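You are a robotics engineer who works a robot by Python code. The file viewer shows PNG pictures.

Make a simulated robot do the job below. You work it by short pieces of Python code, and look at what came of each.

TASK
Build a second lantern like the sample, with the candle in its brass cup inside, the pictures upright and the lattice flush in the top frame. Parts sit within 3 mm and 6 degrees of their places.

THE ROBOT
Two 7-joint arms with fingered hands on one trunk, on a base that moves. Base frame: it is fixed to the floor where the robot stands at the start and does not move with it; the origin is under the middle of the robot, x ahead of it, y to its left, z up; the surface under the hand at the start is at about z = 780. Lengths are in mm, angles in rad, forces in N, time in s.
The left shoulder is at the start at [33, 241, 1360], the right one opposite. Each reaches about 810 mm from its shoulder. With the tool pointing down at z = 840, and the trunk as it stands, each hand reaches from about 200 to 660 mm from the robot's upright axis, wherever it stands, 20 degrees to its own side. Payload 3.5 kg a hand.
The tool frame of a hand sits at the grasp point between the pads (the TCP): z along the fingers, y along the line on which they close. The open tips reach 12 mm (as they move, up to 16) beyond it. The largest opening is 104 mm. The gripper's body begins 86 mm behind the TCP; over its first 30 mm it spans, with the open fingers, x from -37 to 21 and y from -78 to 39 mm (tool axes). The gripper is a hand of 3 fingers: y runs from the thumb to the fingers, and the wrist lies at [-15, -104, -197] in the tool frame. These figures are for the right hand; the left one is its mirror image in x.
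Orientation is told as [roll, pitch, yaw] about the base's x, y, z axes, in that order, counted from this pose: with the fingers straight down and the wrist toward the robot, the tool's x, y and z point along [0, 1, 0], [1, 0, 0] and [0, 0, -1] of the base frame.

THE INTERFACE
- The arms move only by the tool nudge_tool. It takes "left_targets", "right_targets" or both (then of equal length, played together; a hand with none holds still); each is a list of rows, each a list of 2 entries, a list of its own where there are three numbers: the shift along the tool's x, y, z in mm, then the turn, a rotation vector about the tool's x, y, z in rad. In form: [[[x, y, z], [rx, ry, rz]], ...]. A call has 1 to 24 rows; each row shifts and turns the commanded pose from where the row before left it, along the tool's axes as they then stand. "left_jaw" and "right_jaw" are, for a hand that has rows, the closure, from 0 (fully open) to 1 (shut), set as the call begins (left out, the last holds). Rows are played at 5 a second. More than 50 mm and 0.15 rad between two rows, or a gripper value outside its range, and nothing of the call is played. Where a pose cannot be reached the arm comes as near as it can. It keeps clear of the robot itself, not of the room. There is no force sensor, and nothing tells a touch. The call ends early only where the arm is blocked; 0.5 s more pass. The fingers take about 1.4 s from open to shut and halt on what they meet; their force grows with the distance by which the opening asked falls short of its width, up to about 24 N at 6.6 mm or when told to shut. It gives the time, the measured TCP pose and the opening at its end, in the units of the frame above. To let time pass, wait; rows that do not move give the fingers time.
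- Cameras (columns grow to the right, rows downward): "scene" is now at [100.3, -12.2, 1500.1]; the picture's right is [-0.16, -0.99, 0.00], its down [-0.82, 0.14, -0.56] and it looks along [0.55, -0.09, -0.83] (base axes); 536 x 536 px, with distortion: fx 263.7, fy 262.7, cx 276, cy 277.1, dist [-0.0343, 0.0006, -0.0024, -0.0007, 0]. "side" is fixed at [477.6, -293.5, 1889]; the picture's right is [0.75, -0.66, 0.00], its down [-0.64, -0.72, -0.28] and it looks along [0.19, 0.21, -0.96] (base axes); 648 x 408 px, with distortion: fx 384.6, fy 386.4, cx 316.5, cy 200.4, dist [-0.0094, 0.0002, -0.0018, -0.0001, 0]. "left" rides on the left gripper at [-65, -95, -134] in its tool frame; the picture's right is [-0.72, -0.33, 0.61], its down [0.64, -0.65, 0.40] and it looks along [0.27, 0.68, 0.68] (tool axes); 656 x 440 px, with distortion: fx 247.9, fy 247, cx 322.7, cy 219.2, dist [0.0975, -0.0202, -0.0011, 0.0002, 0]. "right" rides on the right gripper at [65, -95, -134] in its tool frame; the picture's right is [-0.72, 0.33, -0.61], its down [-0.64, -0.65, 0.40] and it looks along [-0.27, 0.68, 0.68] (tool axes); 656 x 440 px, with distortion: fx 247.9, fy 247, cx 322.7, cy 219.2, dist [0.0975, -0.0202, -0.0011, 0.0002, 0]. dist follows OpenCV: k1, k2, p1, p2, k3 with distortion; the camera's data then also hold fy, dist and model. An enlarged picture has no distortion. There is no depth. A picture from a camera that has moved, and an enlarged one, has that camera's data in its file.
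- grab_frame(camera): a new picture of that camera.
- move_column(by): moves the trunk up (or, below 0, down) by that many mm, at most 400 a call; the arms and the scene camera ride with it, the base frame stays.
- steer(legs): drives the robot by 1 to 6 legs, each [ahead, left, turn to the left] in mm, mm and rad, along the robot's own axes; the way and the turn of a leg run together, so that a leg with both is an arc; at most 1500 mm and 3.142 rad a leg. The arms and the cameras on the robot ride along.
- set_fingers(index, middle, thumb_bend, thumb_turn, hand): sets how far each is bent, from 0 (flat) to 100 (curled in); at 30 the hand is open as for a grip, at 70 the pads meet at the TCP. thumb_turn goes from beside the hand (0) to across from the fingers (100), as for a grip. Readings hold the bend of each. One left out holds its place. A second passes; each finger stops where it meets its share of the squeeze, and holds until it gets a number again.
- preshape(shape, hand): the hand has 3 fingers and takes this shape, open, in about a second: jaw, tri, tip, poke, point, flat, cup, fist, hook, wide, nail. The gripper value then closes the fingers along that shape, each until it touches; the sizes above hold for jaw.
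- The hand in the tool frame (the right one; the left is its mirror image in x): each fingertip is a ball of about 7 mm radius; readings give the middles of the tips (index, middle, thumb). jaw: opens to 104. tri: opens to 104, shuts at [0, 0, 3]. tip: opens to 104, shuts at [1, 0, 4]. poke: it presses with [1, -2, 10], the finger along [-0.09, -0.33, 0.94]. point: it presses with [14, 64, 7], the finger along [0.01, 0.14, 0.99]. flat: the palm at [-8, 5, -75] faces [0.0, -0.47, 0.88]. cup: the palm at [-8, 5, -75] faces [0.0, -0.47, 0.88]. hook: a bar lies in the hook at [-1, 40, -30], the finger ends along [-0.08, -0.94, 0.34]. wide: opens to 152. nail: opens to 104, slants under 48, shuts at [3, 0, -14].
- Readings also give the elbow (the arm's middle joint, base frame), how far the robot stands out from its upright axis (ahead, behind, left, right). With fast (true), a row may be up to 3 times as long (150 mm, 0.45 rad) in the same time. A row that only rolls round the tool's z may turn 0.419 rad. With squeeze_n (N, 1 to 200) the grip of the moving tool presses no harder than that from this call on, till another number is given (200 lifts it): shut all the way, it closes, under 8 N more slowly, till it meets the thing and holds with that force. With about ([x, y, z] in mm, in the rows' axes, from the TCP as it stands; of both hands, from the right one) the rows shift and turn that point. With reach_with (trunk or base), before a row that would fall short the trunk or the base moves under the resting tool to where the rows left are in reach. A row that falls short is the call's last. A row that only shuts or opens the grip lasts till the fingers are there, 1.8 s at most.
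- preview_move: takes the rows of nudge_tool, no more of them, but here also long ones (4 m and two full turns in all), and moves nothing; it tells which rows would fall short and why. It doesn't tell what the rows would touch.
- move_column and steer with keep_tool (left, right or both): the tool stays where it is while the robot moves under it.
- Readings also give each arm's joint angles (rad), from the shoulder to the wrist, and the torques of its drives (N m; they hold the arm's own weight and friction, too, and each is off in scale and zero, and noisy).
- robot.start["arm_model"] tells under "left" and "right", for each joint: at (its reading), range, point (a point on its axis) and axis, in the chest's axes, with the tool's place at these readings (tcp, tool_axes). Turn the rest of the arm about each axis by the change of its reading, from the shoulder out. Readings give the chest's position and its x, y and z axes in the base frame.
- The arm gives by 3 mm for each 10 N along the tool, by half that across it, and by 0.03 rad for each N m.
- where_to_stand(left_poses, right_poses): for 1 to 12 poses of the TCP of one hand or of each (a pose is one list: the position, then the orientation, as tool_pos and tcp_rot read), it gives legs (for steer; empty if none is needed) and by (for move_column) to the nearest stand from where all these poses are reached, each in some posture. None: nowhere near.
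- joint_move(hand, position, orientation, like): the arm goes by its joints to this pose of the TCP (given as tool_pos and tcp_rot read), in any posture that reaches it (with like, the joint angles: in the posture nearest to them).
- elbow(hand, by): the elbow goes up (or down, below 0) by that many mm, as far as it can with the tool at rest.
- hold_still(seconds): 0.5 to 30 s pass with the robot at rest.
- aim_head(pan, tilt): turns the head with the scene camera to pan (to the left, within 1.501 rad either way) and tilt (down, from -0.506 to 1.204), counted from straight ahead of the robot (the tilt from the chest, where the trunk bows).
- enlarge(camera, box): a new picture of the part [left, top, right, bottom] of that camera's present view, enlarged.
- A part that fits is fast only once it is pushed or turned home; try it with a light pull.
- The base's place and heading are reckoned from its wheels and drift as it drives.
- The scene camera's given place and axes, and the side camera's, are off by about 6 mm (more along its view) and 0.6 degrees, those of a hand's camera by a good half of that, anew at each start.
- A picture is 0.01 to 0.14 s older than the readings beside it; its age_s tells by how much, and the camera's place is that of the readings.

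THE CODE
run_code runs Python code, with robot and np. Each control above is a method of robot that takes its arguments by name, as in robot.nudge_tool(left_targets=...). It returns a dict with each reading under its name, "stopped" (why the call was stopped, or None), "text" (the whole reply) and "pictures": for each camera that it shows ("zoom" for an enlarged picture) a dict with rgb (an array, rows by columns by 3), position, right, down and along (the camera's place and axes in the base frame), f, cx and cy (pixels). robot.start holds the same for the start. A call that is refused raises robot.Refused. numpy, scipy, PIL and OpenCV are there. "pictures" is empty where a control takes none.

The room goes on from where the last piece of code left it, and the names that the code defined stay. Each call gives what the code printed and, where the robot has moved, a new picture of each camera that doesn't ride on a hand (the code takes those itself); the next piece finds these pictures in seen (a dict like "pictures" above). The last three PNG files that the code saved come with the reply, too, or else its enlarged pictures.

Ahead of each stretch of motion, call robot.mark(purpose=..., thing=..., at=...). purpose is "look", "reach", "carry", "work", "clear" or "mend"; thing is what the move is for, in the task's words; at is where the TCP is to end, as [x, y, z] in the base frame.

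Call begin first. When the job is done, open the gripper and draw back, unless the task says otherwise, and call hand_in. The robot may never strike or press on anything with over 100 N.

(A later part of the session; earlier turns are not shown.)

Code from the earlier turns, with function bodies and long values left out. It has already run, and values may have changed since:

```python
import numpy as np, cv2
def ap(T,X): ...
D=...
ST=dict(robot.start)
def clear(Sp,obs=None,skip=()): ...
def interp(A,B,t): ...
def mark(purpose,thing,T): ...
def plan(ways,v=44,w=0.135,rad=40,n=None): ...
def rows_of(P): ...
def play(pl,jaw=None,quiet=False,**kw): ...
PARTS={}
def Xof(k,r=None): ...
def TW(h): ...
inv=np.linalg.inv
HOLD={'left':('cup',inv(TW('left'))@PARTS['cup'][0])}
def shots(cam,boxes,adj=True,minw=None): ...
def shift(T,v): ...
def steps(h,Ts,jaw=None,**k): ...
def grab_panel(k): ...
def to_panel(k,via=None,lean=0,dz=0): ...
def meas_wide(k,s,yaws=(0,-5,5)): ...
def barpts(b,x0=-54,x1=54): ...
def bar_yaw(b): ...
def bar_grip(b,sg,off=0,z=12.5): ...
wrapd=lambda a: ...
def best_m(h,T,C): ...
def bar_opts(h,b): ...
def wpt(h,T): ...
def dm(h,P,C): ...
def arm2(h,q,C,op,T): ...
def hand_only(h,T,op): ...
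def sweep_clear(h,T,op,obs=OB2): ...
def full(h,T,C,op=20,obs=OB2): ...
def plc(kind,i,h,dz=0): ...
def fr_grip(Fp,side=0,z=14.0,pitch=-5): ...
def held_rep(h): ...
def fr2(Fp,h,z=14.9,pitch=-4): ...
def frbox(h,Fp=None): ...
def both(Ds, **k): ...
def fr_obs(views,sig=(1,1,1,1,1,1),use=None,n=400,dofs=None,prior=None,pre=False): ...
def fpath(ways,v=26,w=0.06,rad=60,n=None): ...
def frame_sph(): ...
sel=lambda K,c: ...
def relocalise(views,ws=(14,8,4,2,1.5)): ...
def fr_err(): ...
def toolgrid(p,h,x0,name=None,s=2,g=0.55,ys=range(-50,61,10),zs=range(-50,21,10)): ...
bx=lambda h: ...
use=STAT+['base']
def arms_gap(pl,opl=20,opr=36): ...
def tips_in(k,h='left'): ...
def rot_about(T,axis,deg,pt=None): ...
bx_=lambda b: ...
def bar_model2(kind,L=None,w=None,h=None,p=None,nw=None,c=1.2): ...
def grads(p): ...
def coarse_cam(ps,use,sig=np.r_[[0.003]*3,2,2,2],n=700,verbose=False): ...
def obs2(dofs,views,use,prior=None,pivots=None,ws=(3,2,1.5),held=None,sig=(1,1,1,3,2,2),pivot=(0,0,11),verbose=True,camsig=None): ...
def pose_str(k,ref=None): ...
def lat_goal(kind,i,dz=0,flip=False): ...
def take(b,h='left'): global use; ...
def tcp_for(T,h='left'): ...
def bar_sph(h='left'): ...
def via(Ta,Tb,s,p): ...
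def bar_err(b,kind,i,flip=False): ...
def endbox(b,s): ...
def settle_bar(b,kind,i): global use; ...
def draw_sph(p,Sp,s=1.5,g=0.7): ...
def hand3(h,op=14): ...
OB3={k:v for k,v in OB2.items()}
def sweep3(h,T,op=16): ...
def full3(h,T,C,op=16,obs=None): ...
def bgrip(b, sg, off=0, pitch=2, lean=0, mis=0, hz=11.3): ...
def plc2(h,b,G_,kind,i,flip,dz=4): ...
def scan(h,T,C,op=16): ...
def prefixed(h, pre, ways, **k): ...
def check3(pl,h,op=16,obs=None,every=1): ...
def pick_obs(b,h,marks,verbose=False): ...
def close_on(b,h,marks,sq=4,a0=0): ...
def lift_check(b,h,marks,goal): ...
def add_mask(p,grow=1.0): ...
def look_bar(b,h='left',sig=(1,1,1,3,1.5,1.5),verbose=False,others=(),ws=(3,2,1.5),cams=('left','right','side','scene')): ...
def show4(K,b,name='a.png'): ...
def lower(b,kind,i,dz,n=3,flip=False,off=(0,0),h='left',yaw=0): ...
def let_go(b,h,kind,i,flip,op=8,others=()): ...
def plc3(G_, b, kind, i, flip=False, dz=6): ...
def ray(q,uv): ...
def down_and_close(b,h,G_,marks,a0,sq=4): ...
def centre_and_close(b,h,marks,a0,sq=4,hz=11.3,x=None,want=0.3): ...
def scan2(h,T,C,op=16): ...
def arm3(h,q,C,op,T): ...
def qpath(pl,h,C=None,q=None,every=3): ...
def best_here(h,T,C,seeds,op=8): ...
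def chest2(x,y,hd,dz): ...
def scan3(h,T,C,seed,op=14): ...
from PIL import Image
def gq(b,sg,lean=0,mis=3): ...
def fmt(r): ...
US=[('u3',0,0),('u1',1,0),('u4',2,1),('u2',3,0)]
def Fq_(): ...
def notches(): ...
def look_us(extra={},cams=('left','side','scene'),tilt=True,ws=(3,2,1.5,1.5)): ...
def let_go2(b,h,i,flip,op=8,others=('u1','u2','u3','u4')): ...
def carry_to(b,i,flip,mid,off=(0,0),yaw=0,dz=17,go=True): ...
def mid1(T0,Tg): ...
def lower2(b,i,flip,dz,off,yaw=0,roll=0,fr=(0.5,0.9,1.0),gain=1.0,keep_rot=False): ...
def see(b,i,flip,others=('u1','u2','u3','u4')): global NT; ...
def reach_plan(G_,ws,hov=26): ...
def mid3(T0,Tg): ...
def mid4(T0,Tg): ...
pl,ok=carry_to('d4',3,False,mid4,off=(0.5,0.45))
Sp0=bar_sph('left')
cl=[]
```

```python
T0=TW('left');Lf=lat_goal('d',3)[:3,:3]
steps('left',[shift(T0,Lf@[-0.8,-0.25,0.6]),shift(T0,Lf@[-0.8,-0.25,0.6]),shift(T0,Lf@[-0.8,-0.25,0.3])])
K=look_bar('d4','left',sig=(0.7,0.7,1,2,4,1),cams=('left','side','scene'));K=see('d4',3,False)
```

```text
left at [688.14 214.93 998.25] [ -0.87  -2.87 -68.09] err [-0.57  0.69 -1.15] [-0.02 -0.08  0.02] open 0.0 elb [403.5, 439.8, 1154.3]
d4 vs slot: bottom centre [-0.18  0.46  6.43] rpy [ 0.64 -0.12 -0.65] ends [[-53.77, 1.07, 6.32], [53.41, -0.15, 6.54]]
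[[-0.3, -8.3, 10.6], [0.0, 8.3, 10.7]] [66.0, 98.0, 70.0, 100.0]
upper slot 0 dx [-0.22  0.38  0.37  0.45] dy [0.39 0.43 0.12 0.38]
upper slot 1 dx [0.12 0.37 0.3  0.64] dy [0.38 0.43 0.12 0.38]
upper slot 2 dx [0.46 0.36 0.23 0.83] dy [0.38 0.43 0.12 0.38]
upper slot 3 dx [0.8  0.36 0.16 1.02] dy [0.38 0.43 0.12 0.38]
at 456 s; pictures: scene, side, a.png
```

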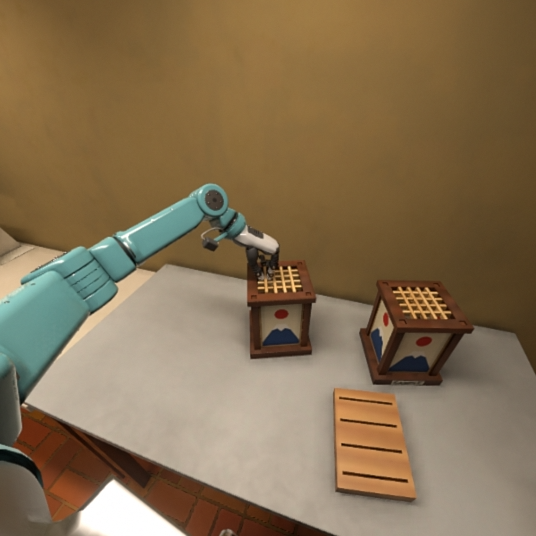

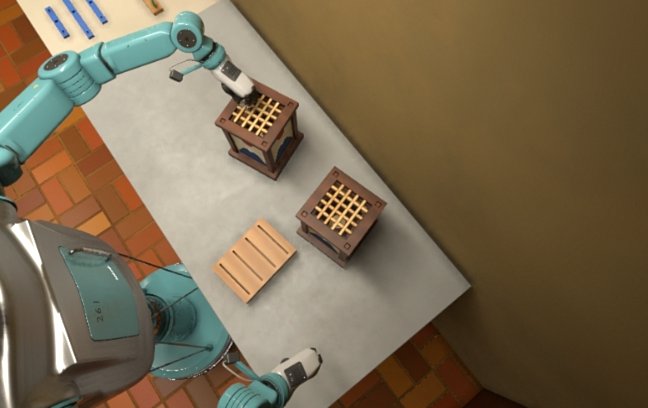

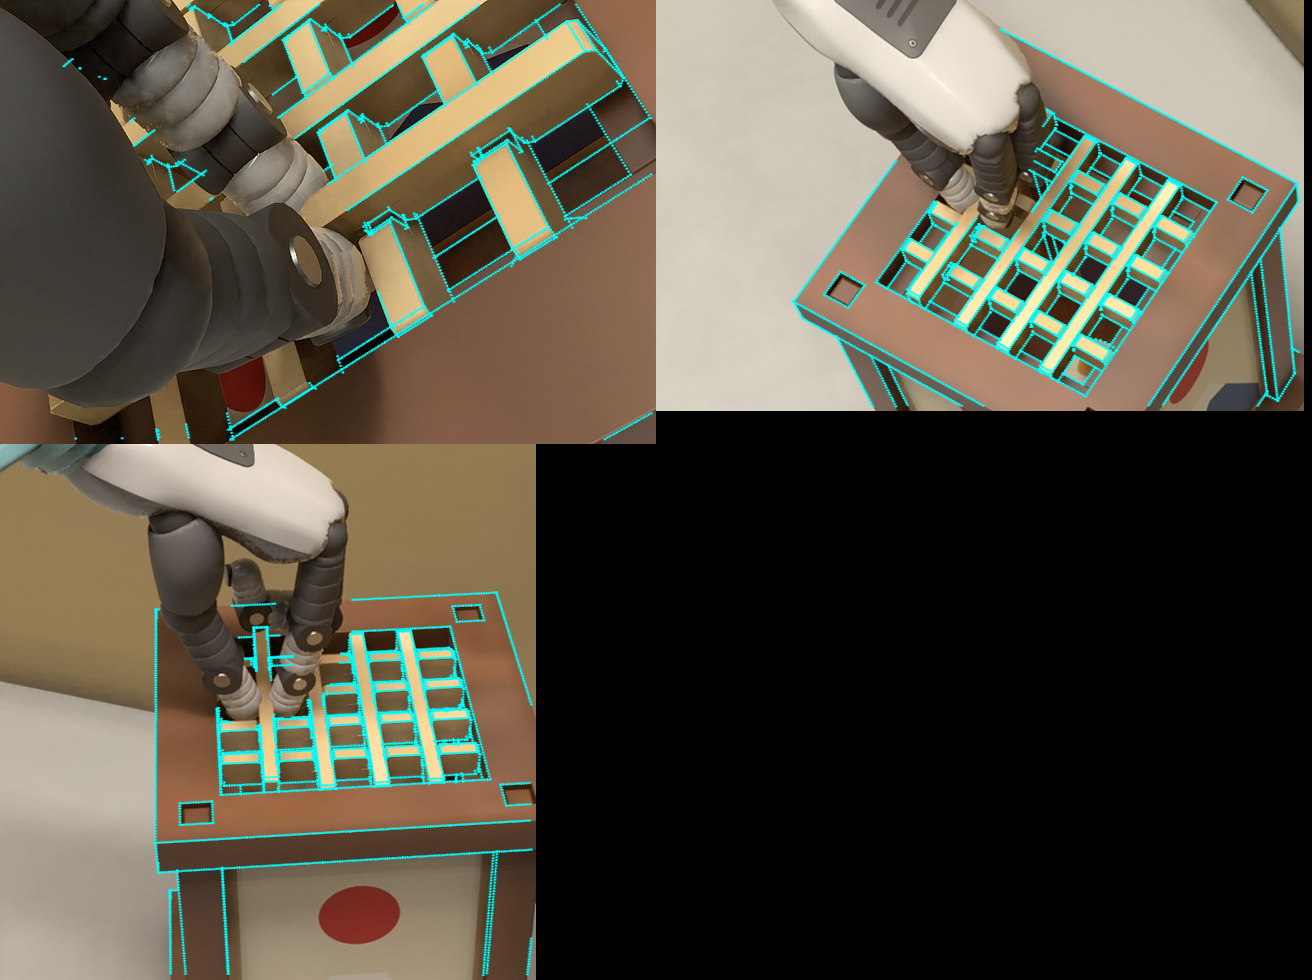

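```python
lower2('d4',3,False,5.5,(0.42,0.38),keep_rot=True,fr=(0.3,1.0))
K=see('d4',3,False);M=inv(lat_goal('d',3,0,False))@PARTS['d4'][0]
if M[2,3]<6.5 and abs(M[0,3]-0.5)<0.7 and abs(M[1,3]-0.35)<0.8:
    K=let_go2('d4','left',3,False,op=7.5,others=('u1','u2','u3','u4','d2'));show4(K,'d4')
```

```text
left at [689.02 214.01 998.95] [ -0.87  -2.87 -68.09] err [-0.16 -0.51  1.04] [-0.04 -0.07  0.04] open 0.0 elb [401.8, 437.7, 1150.9]
d4 vs slot: bottom centre [ 0.38 -0.35  6.28] rpy [ 1.66 -0.72 -0.3 ] ends [[-53.21, -0.07, 5.61], [53.97, -0.63, 6.96]]
[[-0.5, -8.1, 10.8], [-0.2, 8.6, 10.5]] [66.0, 98.0, 70.0, 100.0]
upper slot 0 dx [-0.24  0.36  0.33  0.47] dy [-0.15  0.25  0.1  -0.24]
upper slot 1 dx [0.12 0.35 0.3  0.68] dy [-0.15  0.25  0.1  -0.25]
upper slot 2 dx [0.48 0.35 0.27 0.89] dy [-0.16  0.25  0.1  -0.25]
upper slot 3 dx [0.84 0.34 0.24 1.1 ] dy [-0.16  0.25  0.1  -0.25]
[[-1.5, 12.0, 3.8], [9.1, -3.7, -48.7], [-0.1, -12.8, 2.7]] [65.0, 94.0, 67.0, 100.0] 7.3 458.6
d4 vs slot: bottom centre [0.36 0.67 0.08] rpy [ 0.68 -0.04 -0.33] ends [[-53.24, 0.98, 0.04], [53.95, 0.37, 0.13]]
[[-1.1, -12.8, 17.8], [-1.5, 12.1, 17.4]]
upper slot 0 dx [-0.15  0.37  0.39  0.38] dy [0.34 0.19 0.17 0.11]
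upper slot 1 dx [0.06 0.36 0.35 0.48] dy [0.34 0.19 0.17 0.11]
upper slot 2 dx [0.27 0.36 0.31 0.58] dy [0.34 0.19 0.17 0.11]
upper slot 3 dx [0.47 0.35 0.27 0.69] dy [0.34 0.19 0.17 0.11]
at 459 s; pictures: scene, side, a.png
```

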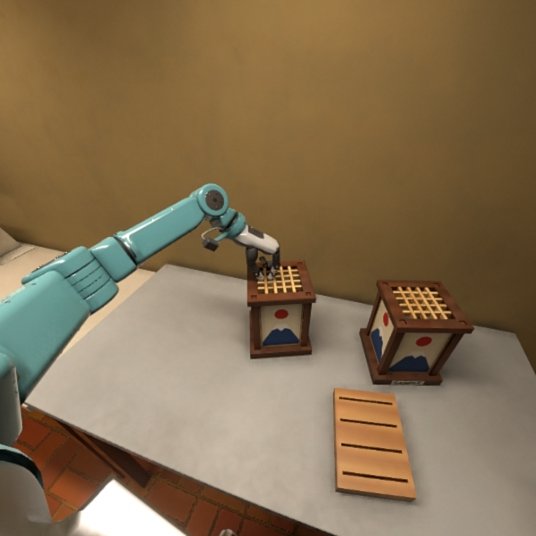

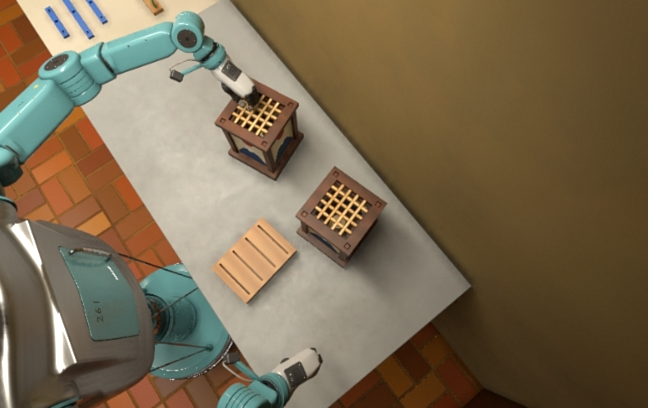

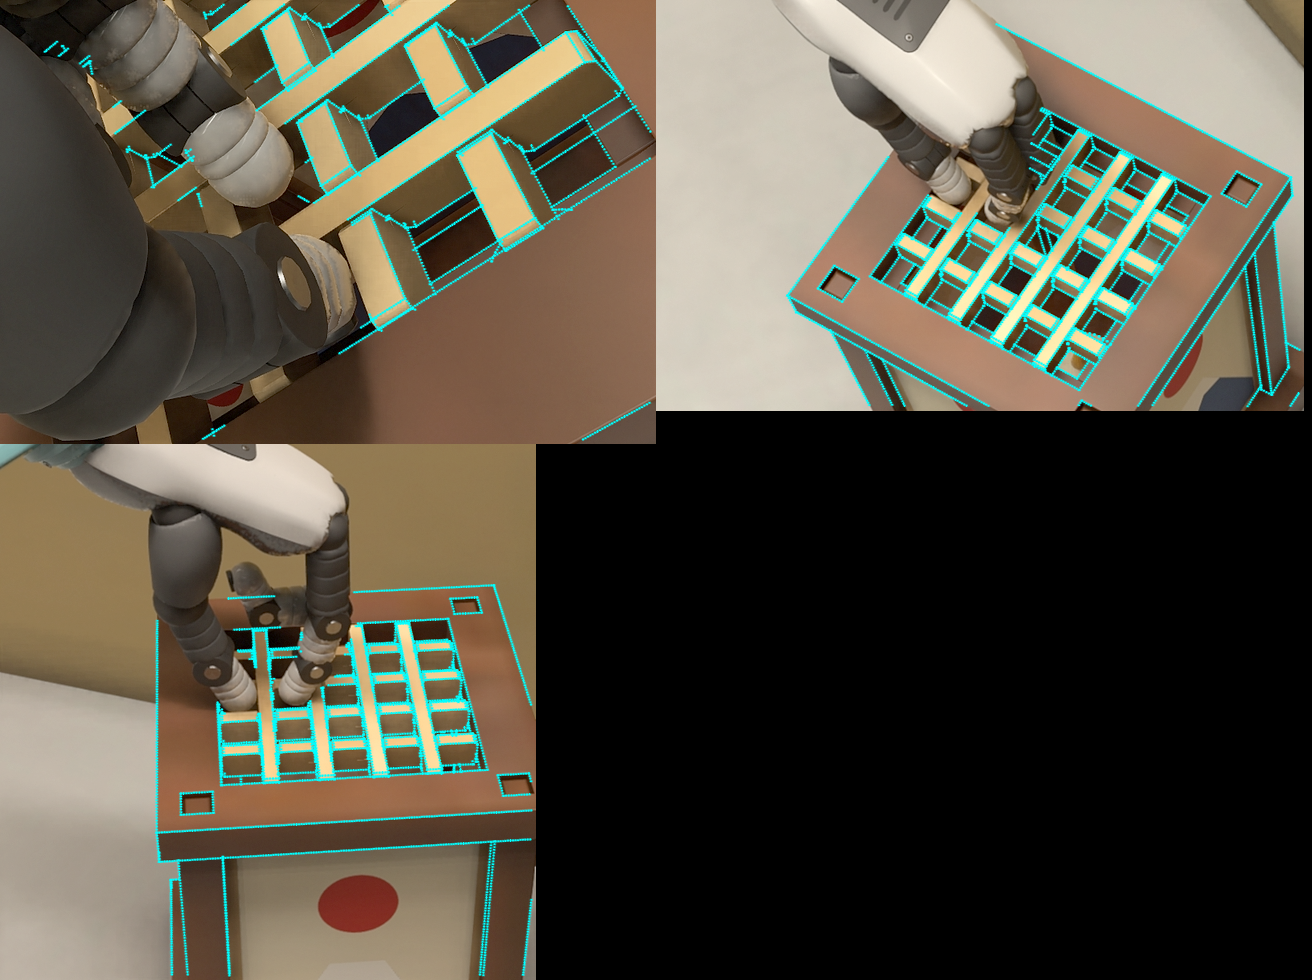

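```python
settle_bar('d4','d',3);settle_bar('d2','d',2)
T0=TW('left');mark('clear','lantern',shift(T0,[0,0,60]));steps('left',[shift(T0,[0,0,z]) for z in (4,14,36,60)])
DS=[('d3',0,True),('d1',1,False),('d2',2,True),('d4',3,False)]
V={'left':['frame','u1','d1','base'],'side':['frame','base'],'scene':['frame','base']}
dofs={'frame':'xyzabc','base':'xyc'};pr={'frame':1,'base':1}
for b,_,_ in US+DS: dofs[b]='xyzabc';pr[b]=2
K=obs2(dofs,V,use,prior=pr,verbose=False,ws=(3,2,1.5,1.5))
for b,i,fl in US: bar_err(b,'u',i,fl)
for b,i,fl in DS: bar_err(b,'d',i,fl)
print(pose_str('frame'),pose_str('base'))
Fi=inv(PARTS['frame'][0])
for b,_,_ in US+DS: print(b,'top ends vs frame top',(ap(Fi@PARTS[b][0],[[-52,0,D['bh']],[52,0,D['bh']]])[:,2]-D['tt']).round(2))
Image.fromarray(sel(K,'left')[0]['rgb']).resize((1312,880),Image.LANCZOS).save('a.png');show4(K,'d4','b.png')
```

```text
left at [ 689.54  214.92 1056.85] [ -0.87  -2.87 -68.09] err [ 0.31  0.93 -1.74] [-0.03 -0.07  0.04] open 7.3 elb [407.1, 435.6, 1175.8]
u3 vs slot: bottom centre [ 0.44 -0.14  0.28] rpy [ 0.12  0.11 -0.61] ends [[-53.15, 0.43, 0.39], [54.04, -0.72, 0.18]]
u1 vs slot: bottom centre [ 0.35 -0.31  0.44] rpy [-0.18  0.17 -0.21] ends [[-53.25, -0.12, 0.6], [53.94, -0.51, 0.28]]
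u4 vs slot: bottom centre [-0.12  0.39  0.33] rpy [ 0.57 -0.2  -0.1 ] ends [[-53.71, 0.48, 0.14], [53.48, 0.29, 0.52]]
u2 vs slot: bottom centre [ 0.4  -0.41  0.22] rpy [ 0.14  0.16 -0.3 ] ends [[-53.2, -0.13, 0.37], [53.99, -0.69, 0.07]]
d3 vs slot: bottom centre [-0.15 -0.11  0.28] rpy [ 0.94  0.   -0.12] ends [[-53.75, 0.01, 0.28], [53.44, -0.22, 0.27]]
d1 vs slot: bottom centre [0.25 0.14 0.27] rpy [-1.06 -0.04 -0.18] ends [[-53.35, 0.31, 0.23], [53.84, -0.03, 0.31]]
d2 vs slot: bottom centre [-0.4  -0.41  0.18] rpy [-0.3   0.01 -0.09] ends [[-53.99, -0.33, 0.19], [53.2, -0.5, 0.17]]
d4 vs slot: bottom centre [0.41 0.6  0.26] rpy [ 0.18 -0.08 -0.32] ends [[-53.19, 0.89, 0.18], [54.0, 0.3, 0.33]]
frame at [699.47 182.61 973.96] rpy [ 0.05 -0.   18.01] base at [699.48 182.63 779.11] rpy [ 0.07  0.   18.02]
u3 top ends vs frame top [0.33 0.04]
u1 top ends vs frame top [0.54 0.14]
u4 top ends vs frame top [-0.    0.46]
u2 top ends vs frame top [ 0.31 -0.08]
d3 top ends vs frame top [0.21 0.2 ]
d1 top ends vs frame top [0.13 0.21]
d2 top ends vs frame top [0.07 0.06]
d4 top ends vs frame top [0.05 0.19]
at 460 s; pictures: scene, side, a.png, b.png
```

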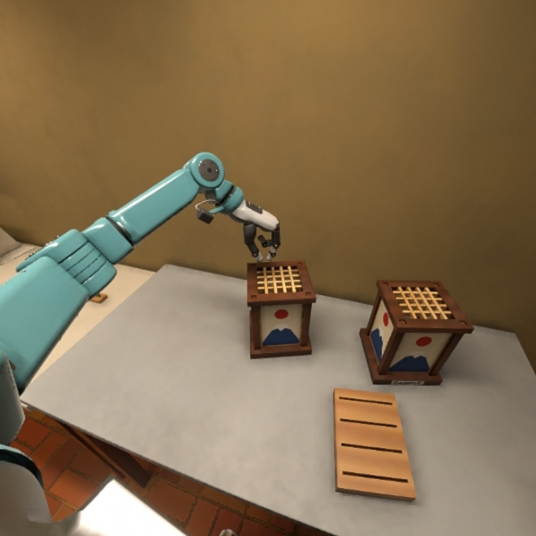

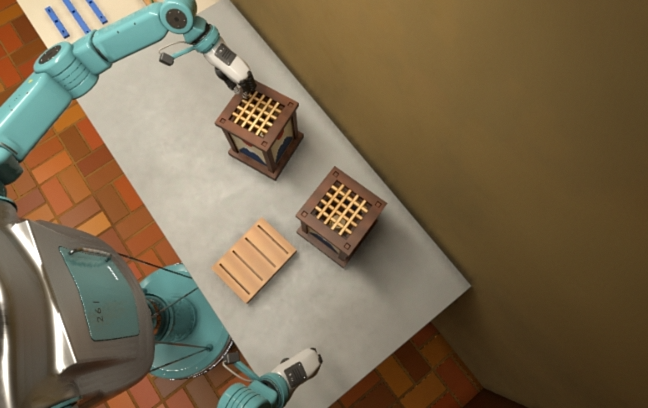

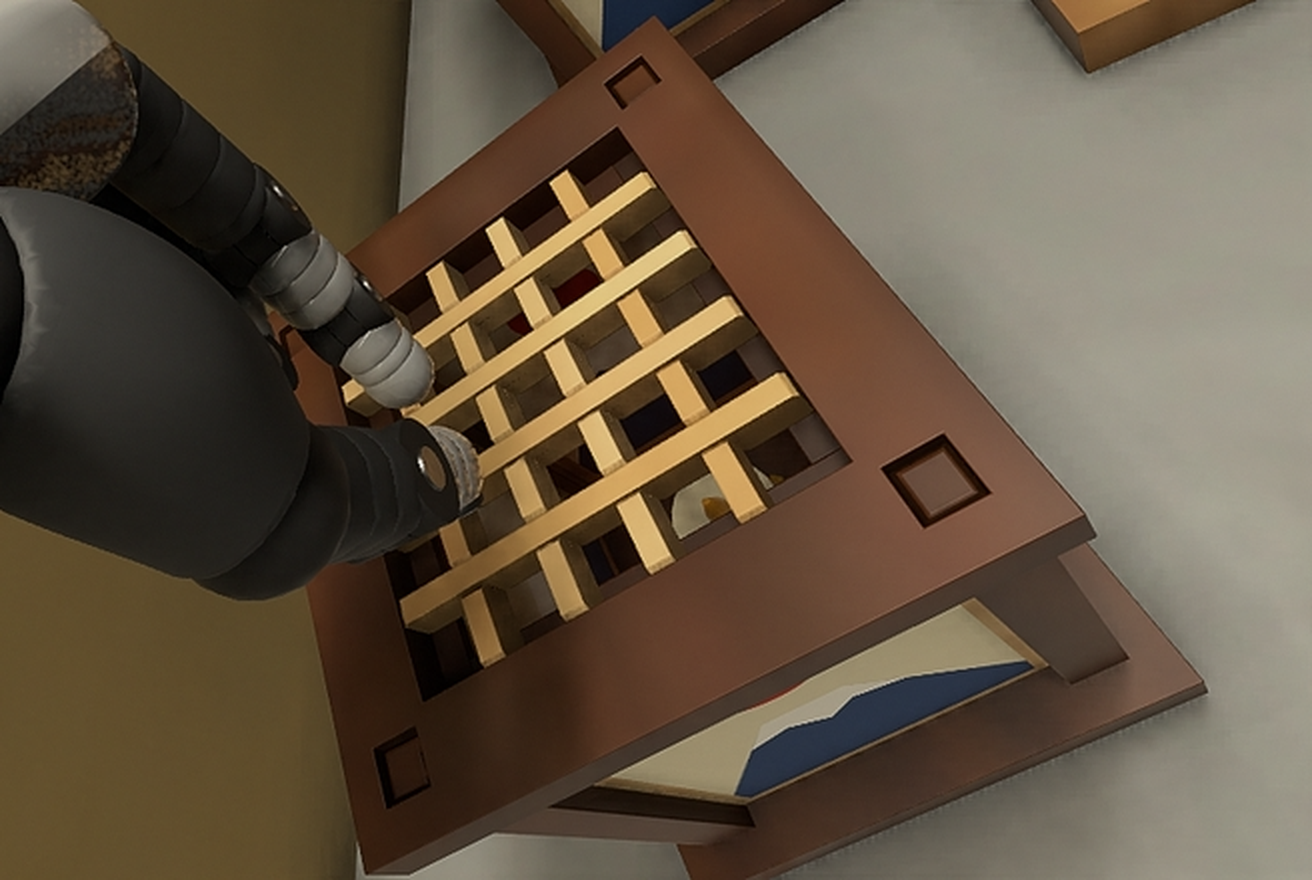

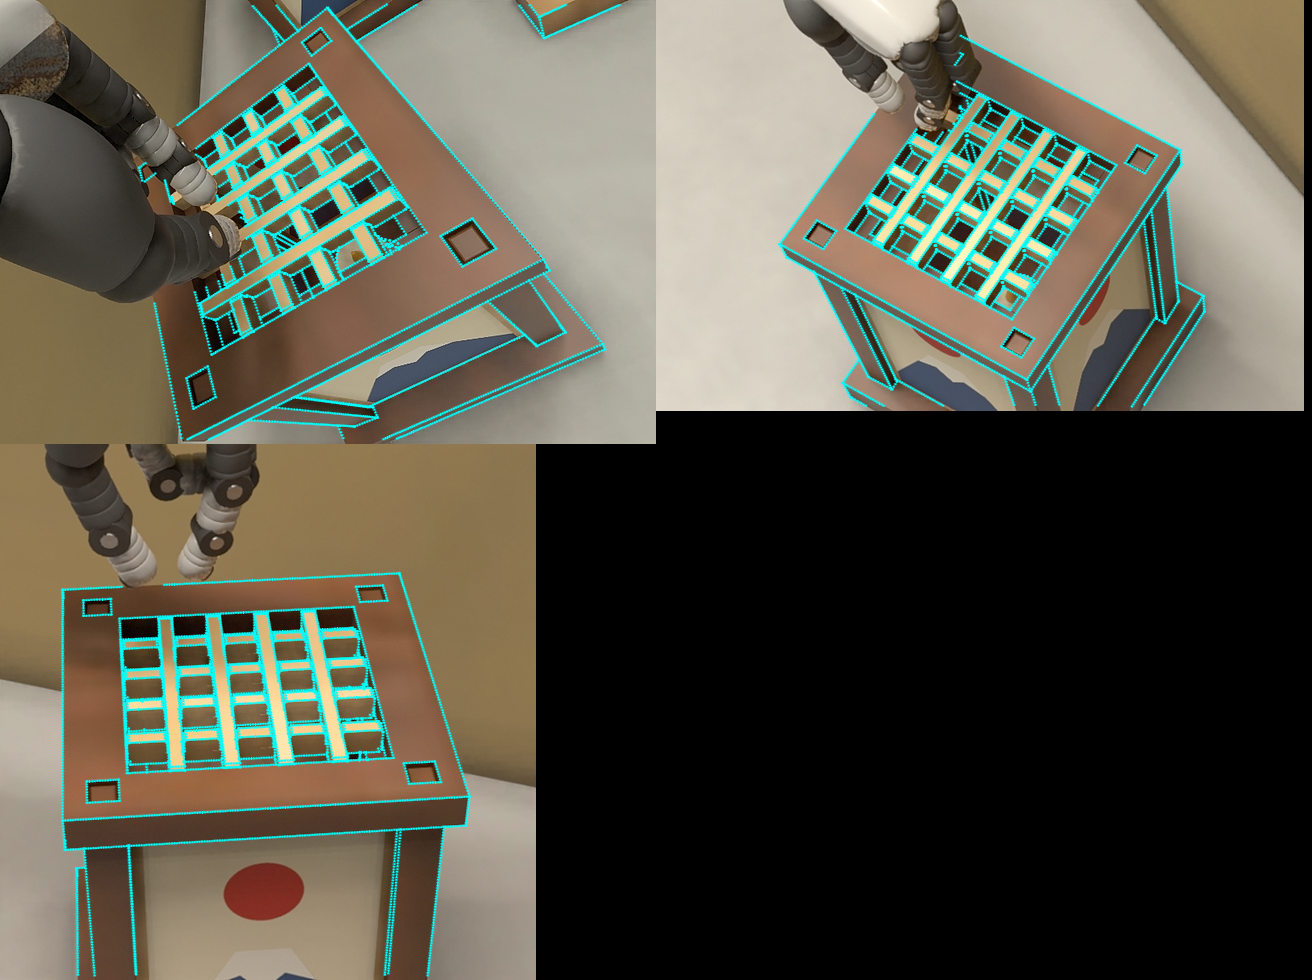

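```python
T0=TW('left');Te=shift(T0,[-170,170,20]);Tr=shift(TW('right'),[-40,-20,0])
pl=plan({'left':[shift(T0,[-30,30,15]),Te],'right':[Tr]},v=40)
r=robot.preview_move(left_targets=rows_of(pl['left']),right_targets=rows_of(pl['right']));print(r['text'][:200])
if 'every row' in r['text']:
    mark('clear','lantern',Te);play(pl,jaw={'left':0,'right':0},squeeze_n=200);print(ST['left_opening'],ST['right_opening'])
S0={k:PARTS[k][0].copy() for k in ('sample','rack','base','frame')}
K=obs2({'sample':'xyc','rack':'xyc','base':'xyc','frame':'xyc'},{'side':['sample','frame','rack','base'],'scene':['sample','frame','rack','base'],'left':['frame','base']},use,prior={'sample':2,'rack':2,'base':2,'frame':2},verbose=False)
for k in S0: print(pose_str(k),pose_str(k,S0[k]))
Xl=np.r_[Xof('frame'),Xof('base')]
a=shots('scene',[Xl])[0]['rgb'];b=shots('scene',[Xof('sample')])[0]['rgb'];Image.fromarray(np.hstack([a,b])).save('a.png')
a=shots('side',[Xl])[0]['rgb'];b=shots('side',[Xof('sample')])[0]['rgb'];Image.fromarray(np.hstack([a,b])).save('b.png')
a=shots('left',[Xl]);b=shots('right',[Xl]);Image.fromarray(np.hstack([p['rgb'] for p in a[:1]+b[:1]])).save('c.png')
```

```text
every row is in reach
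left fingertips at the last pose, as now bent (base frame): [[519.0, 381.0, 1074.0], [522.0, 402.0, 1124.0], [511.0, 403.0, 1073.0]]
right fingertips at the last pose, as now ben
left at [ 520.85  383.21 1076.23] [ -0.87  -2.93 -68.04] err [ 1.91 -1.87 -1.3 ] [-0.04 -0.1   0.08] open 94.8 elb [219.2, 583.1, 1255.2]
right at [ 355.33 -363.68  992.39] [ -0.18  -0.06 -16.36] err [-0.13 -0.48  1.31] [0. 0. 0.] open 103.9 elb [15.6, -483.9, 1197.9]
94.8 103.9
sample at [ 687.48 -156.15  778.94] rpy [ 0.   0.  10.8] sample at [ 0.07 -0.02  0.  ] rpy [0.   0.   0.01]
rack at [447.11 -69.29 778.94] rpy [0.  0.  5.2] rack at [-0.07  0.07  0.  ] rpy [0.   0.   0.01]
base at [699.44 182.76 779.11] rpy [ 0.07  0.   18.01] base at [ 0.    0.13 -0.  ] rpy [ 0.   -0.   -0.02]
frame at [699.47 182.63 973.96] rpy [ 0.05 -0.   18.01] frame at [ 0.01  0.02 -0.  ] rpy [-0. -0. -0.]
at 473 s; pictures: scene, side, a.png, b.png, c.png
```

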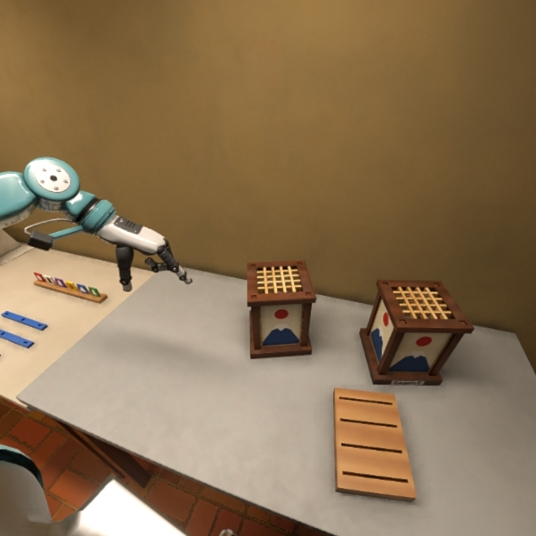

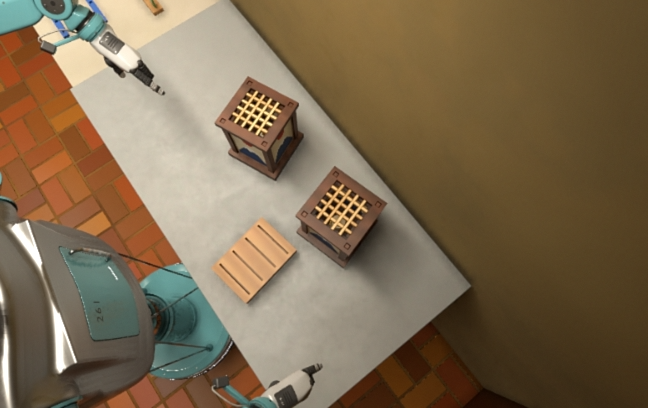

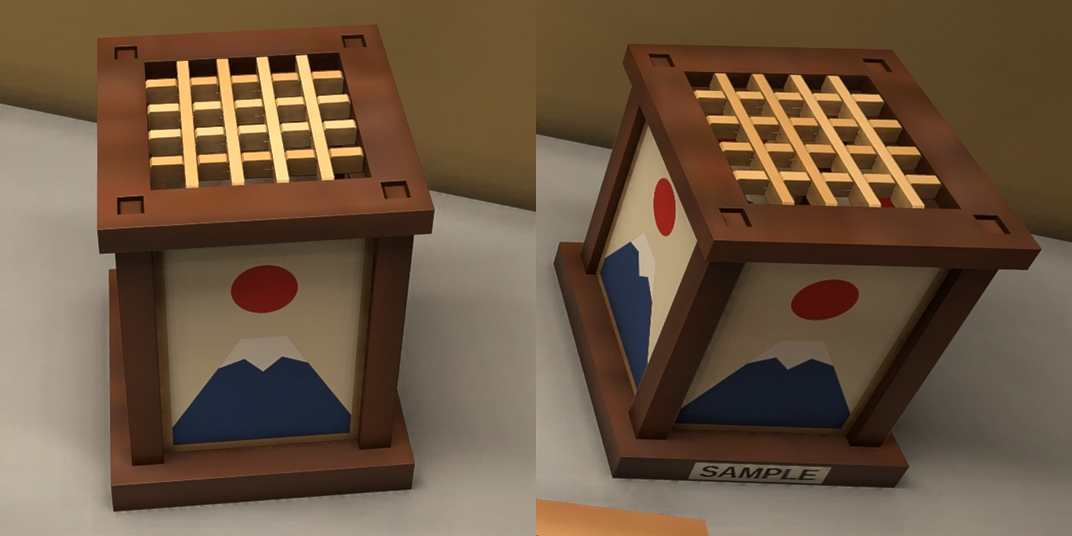

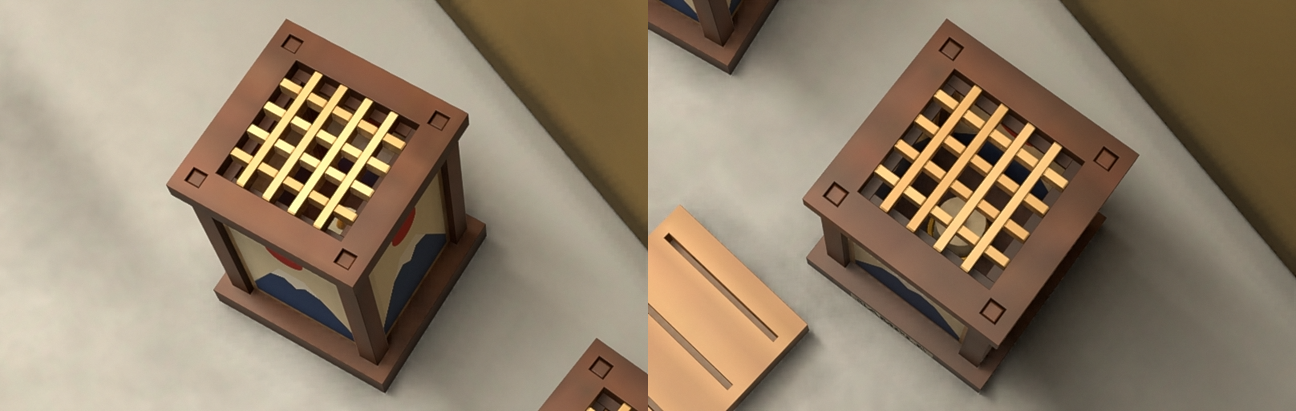

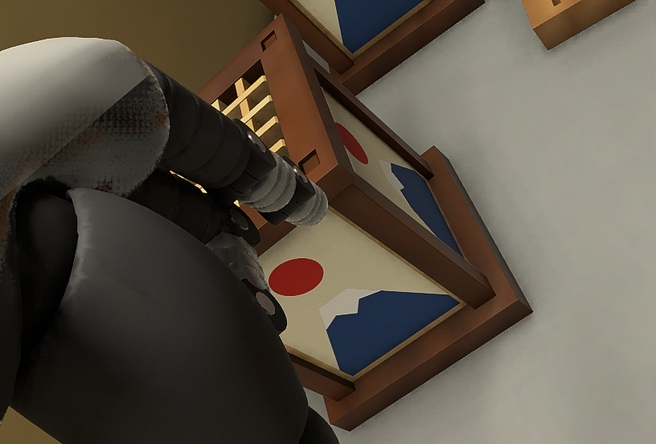

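Request:
hand_in()

```text
Handed in.
```

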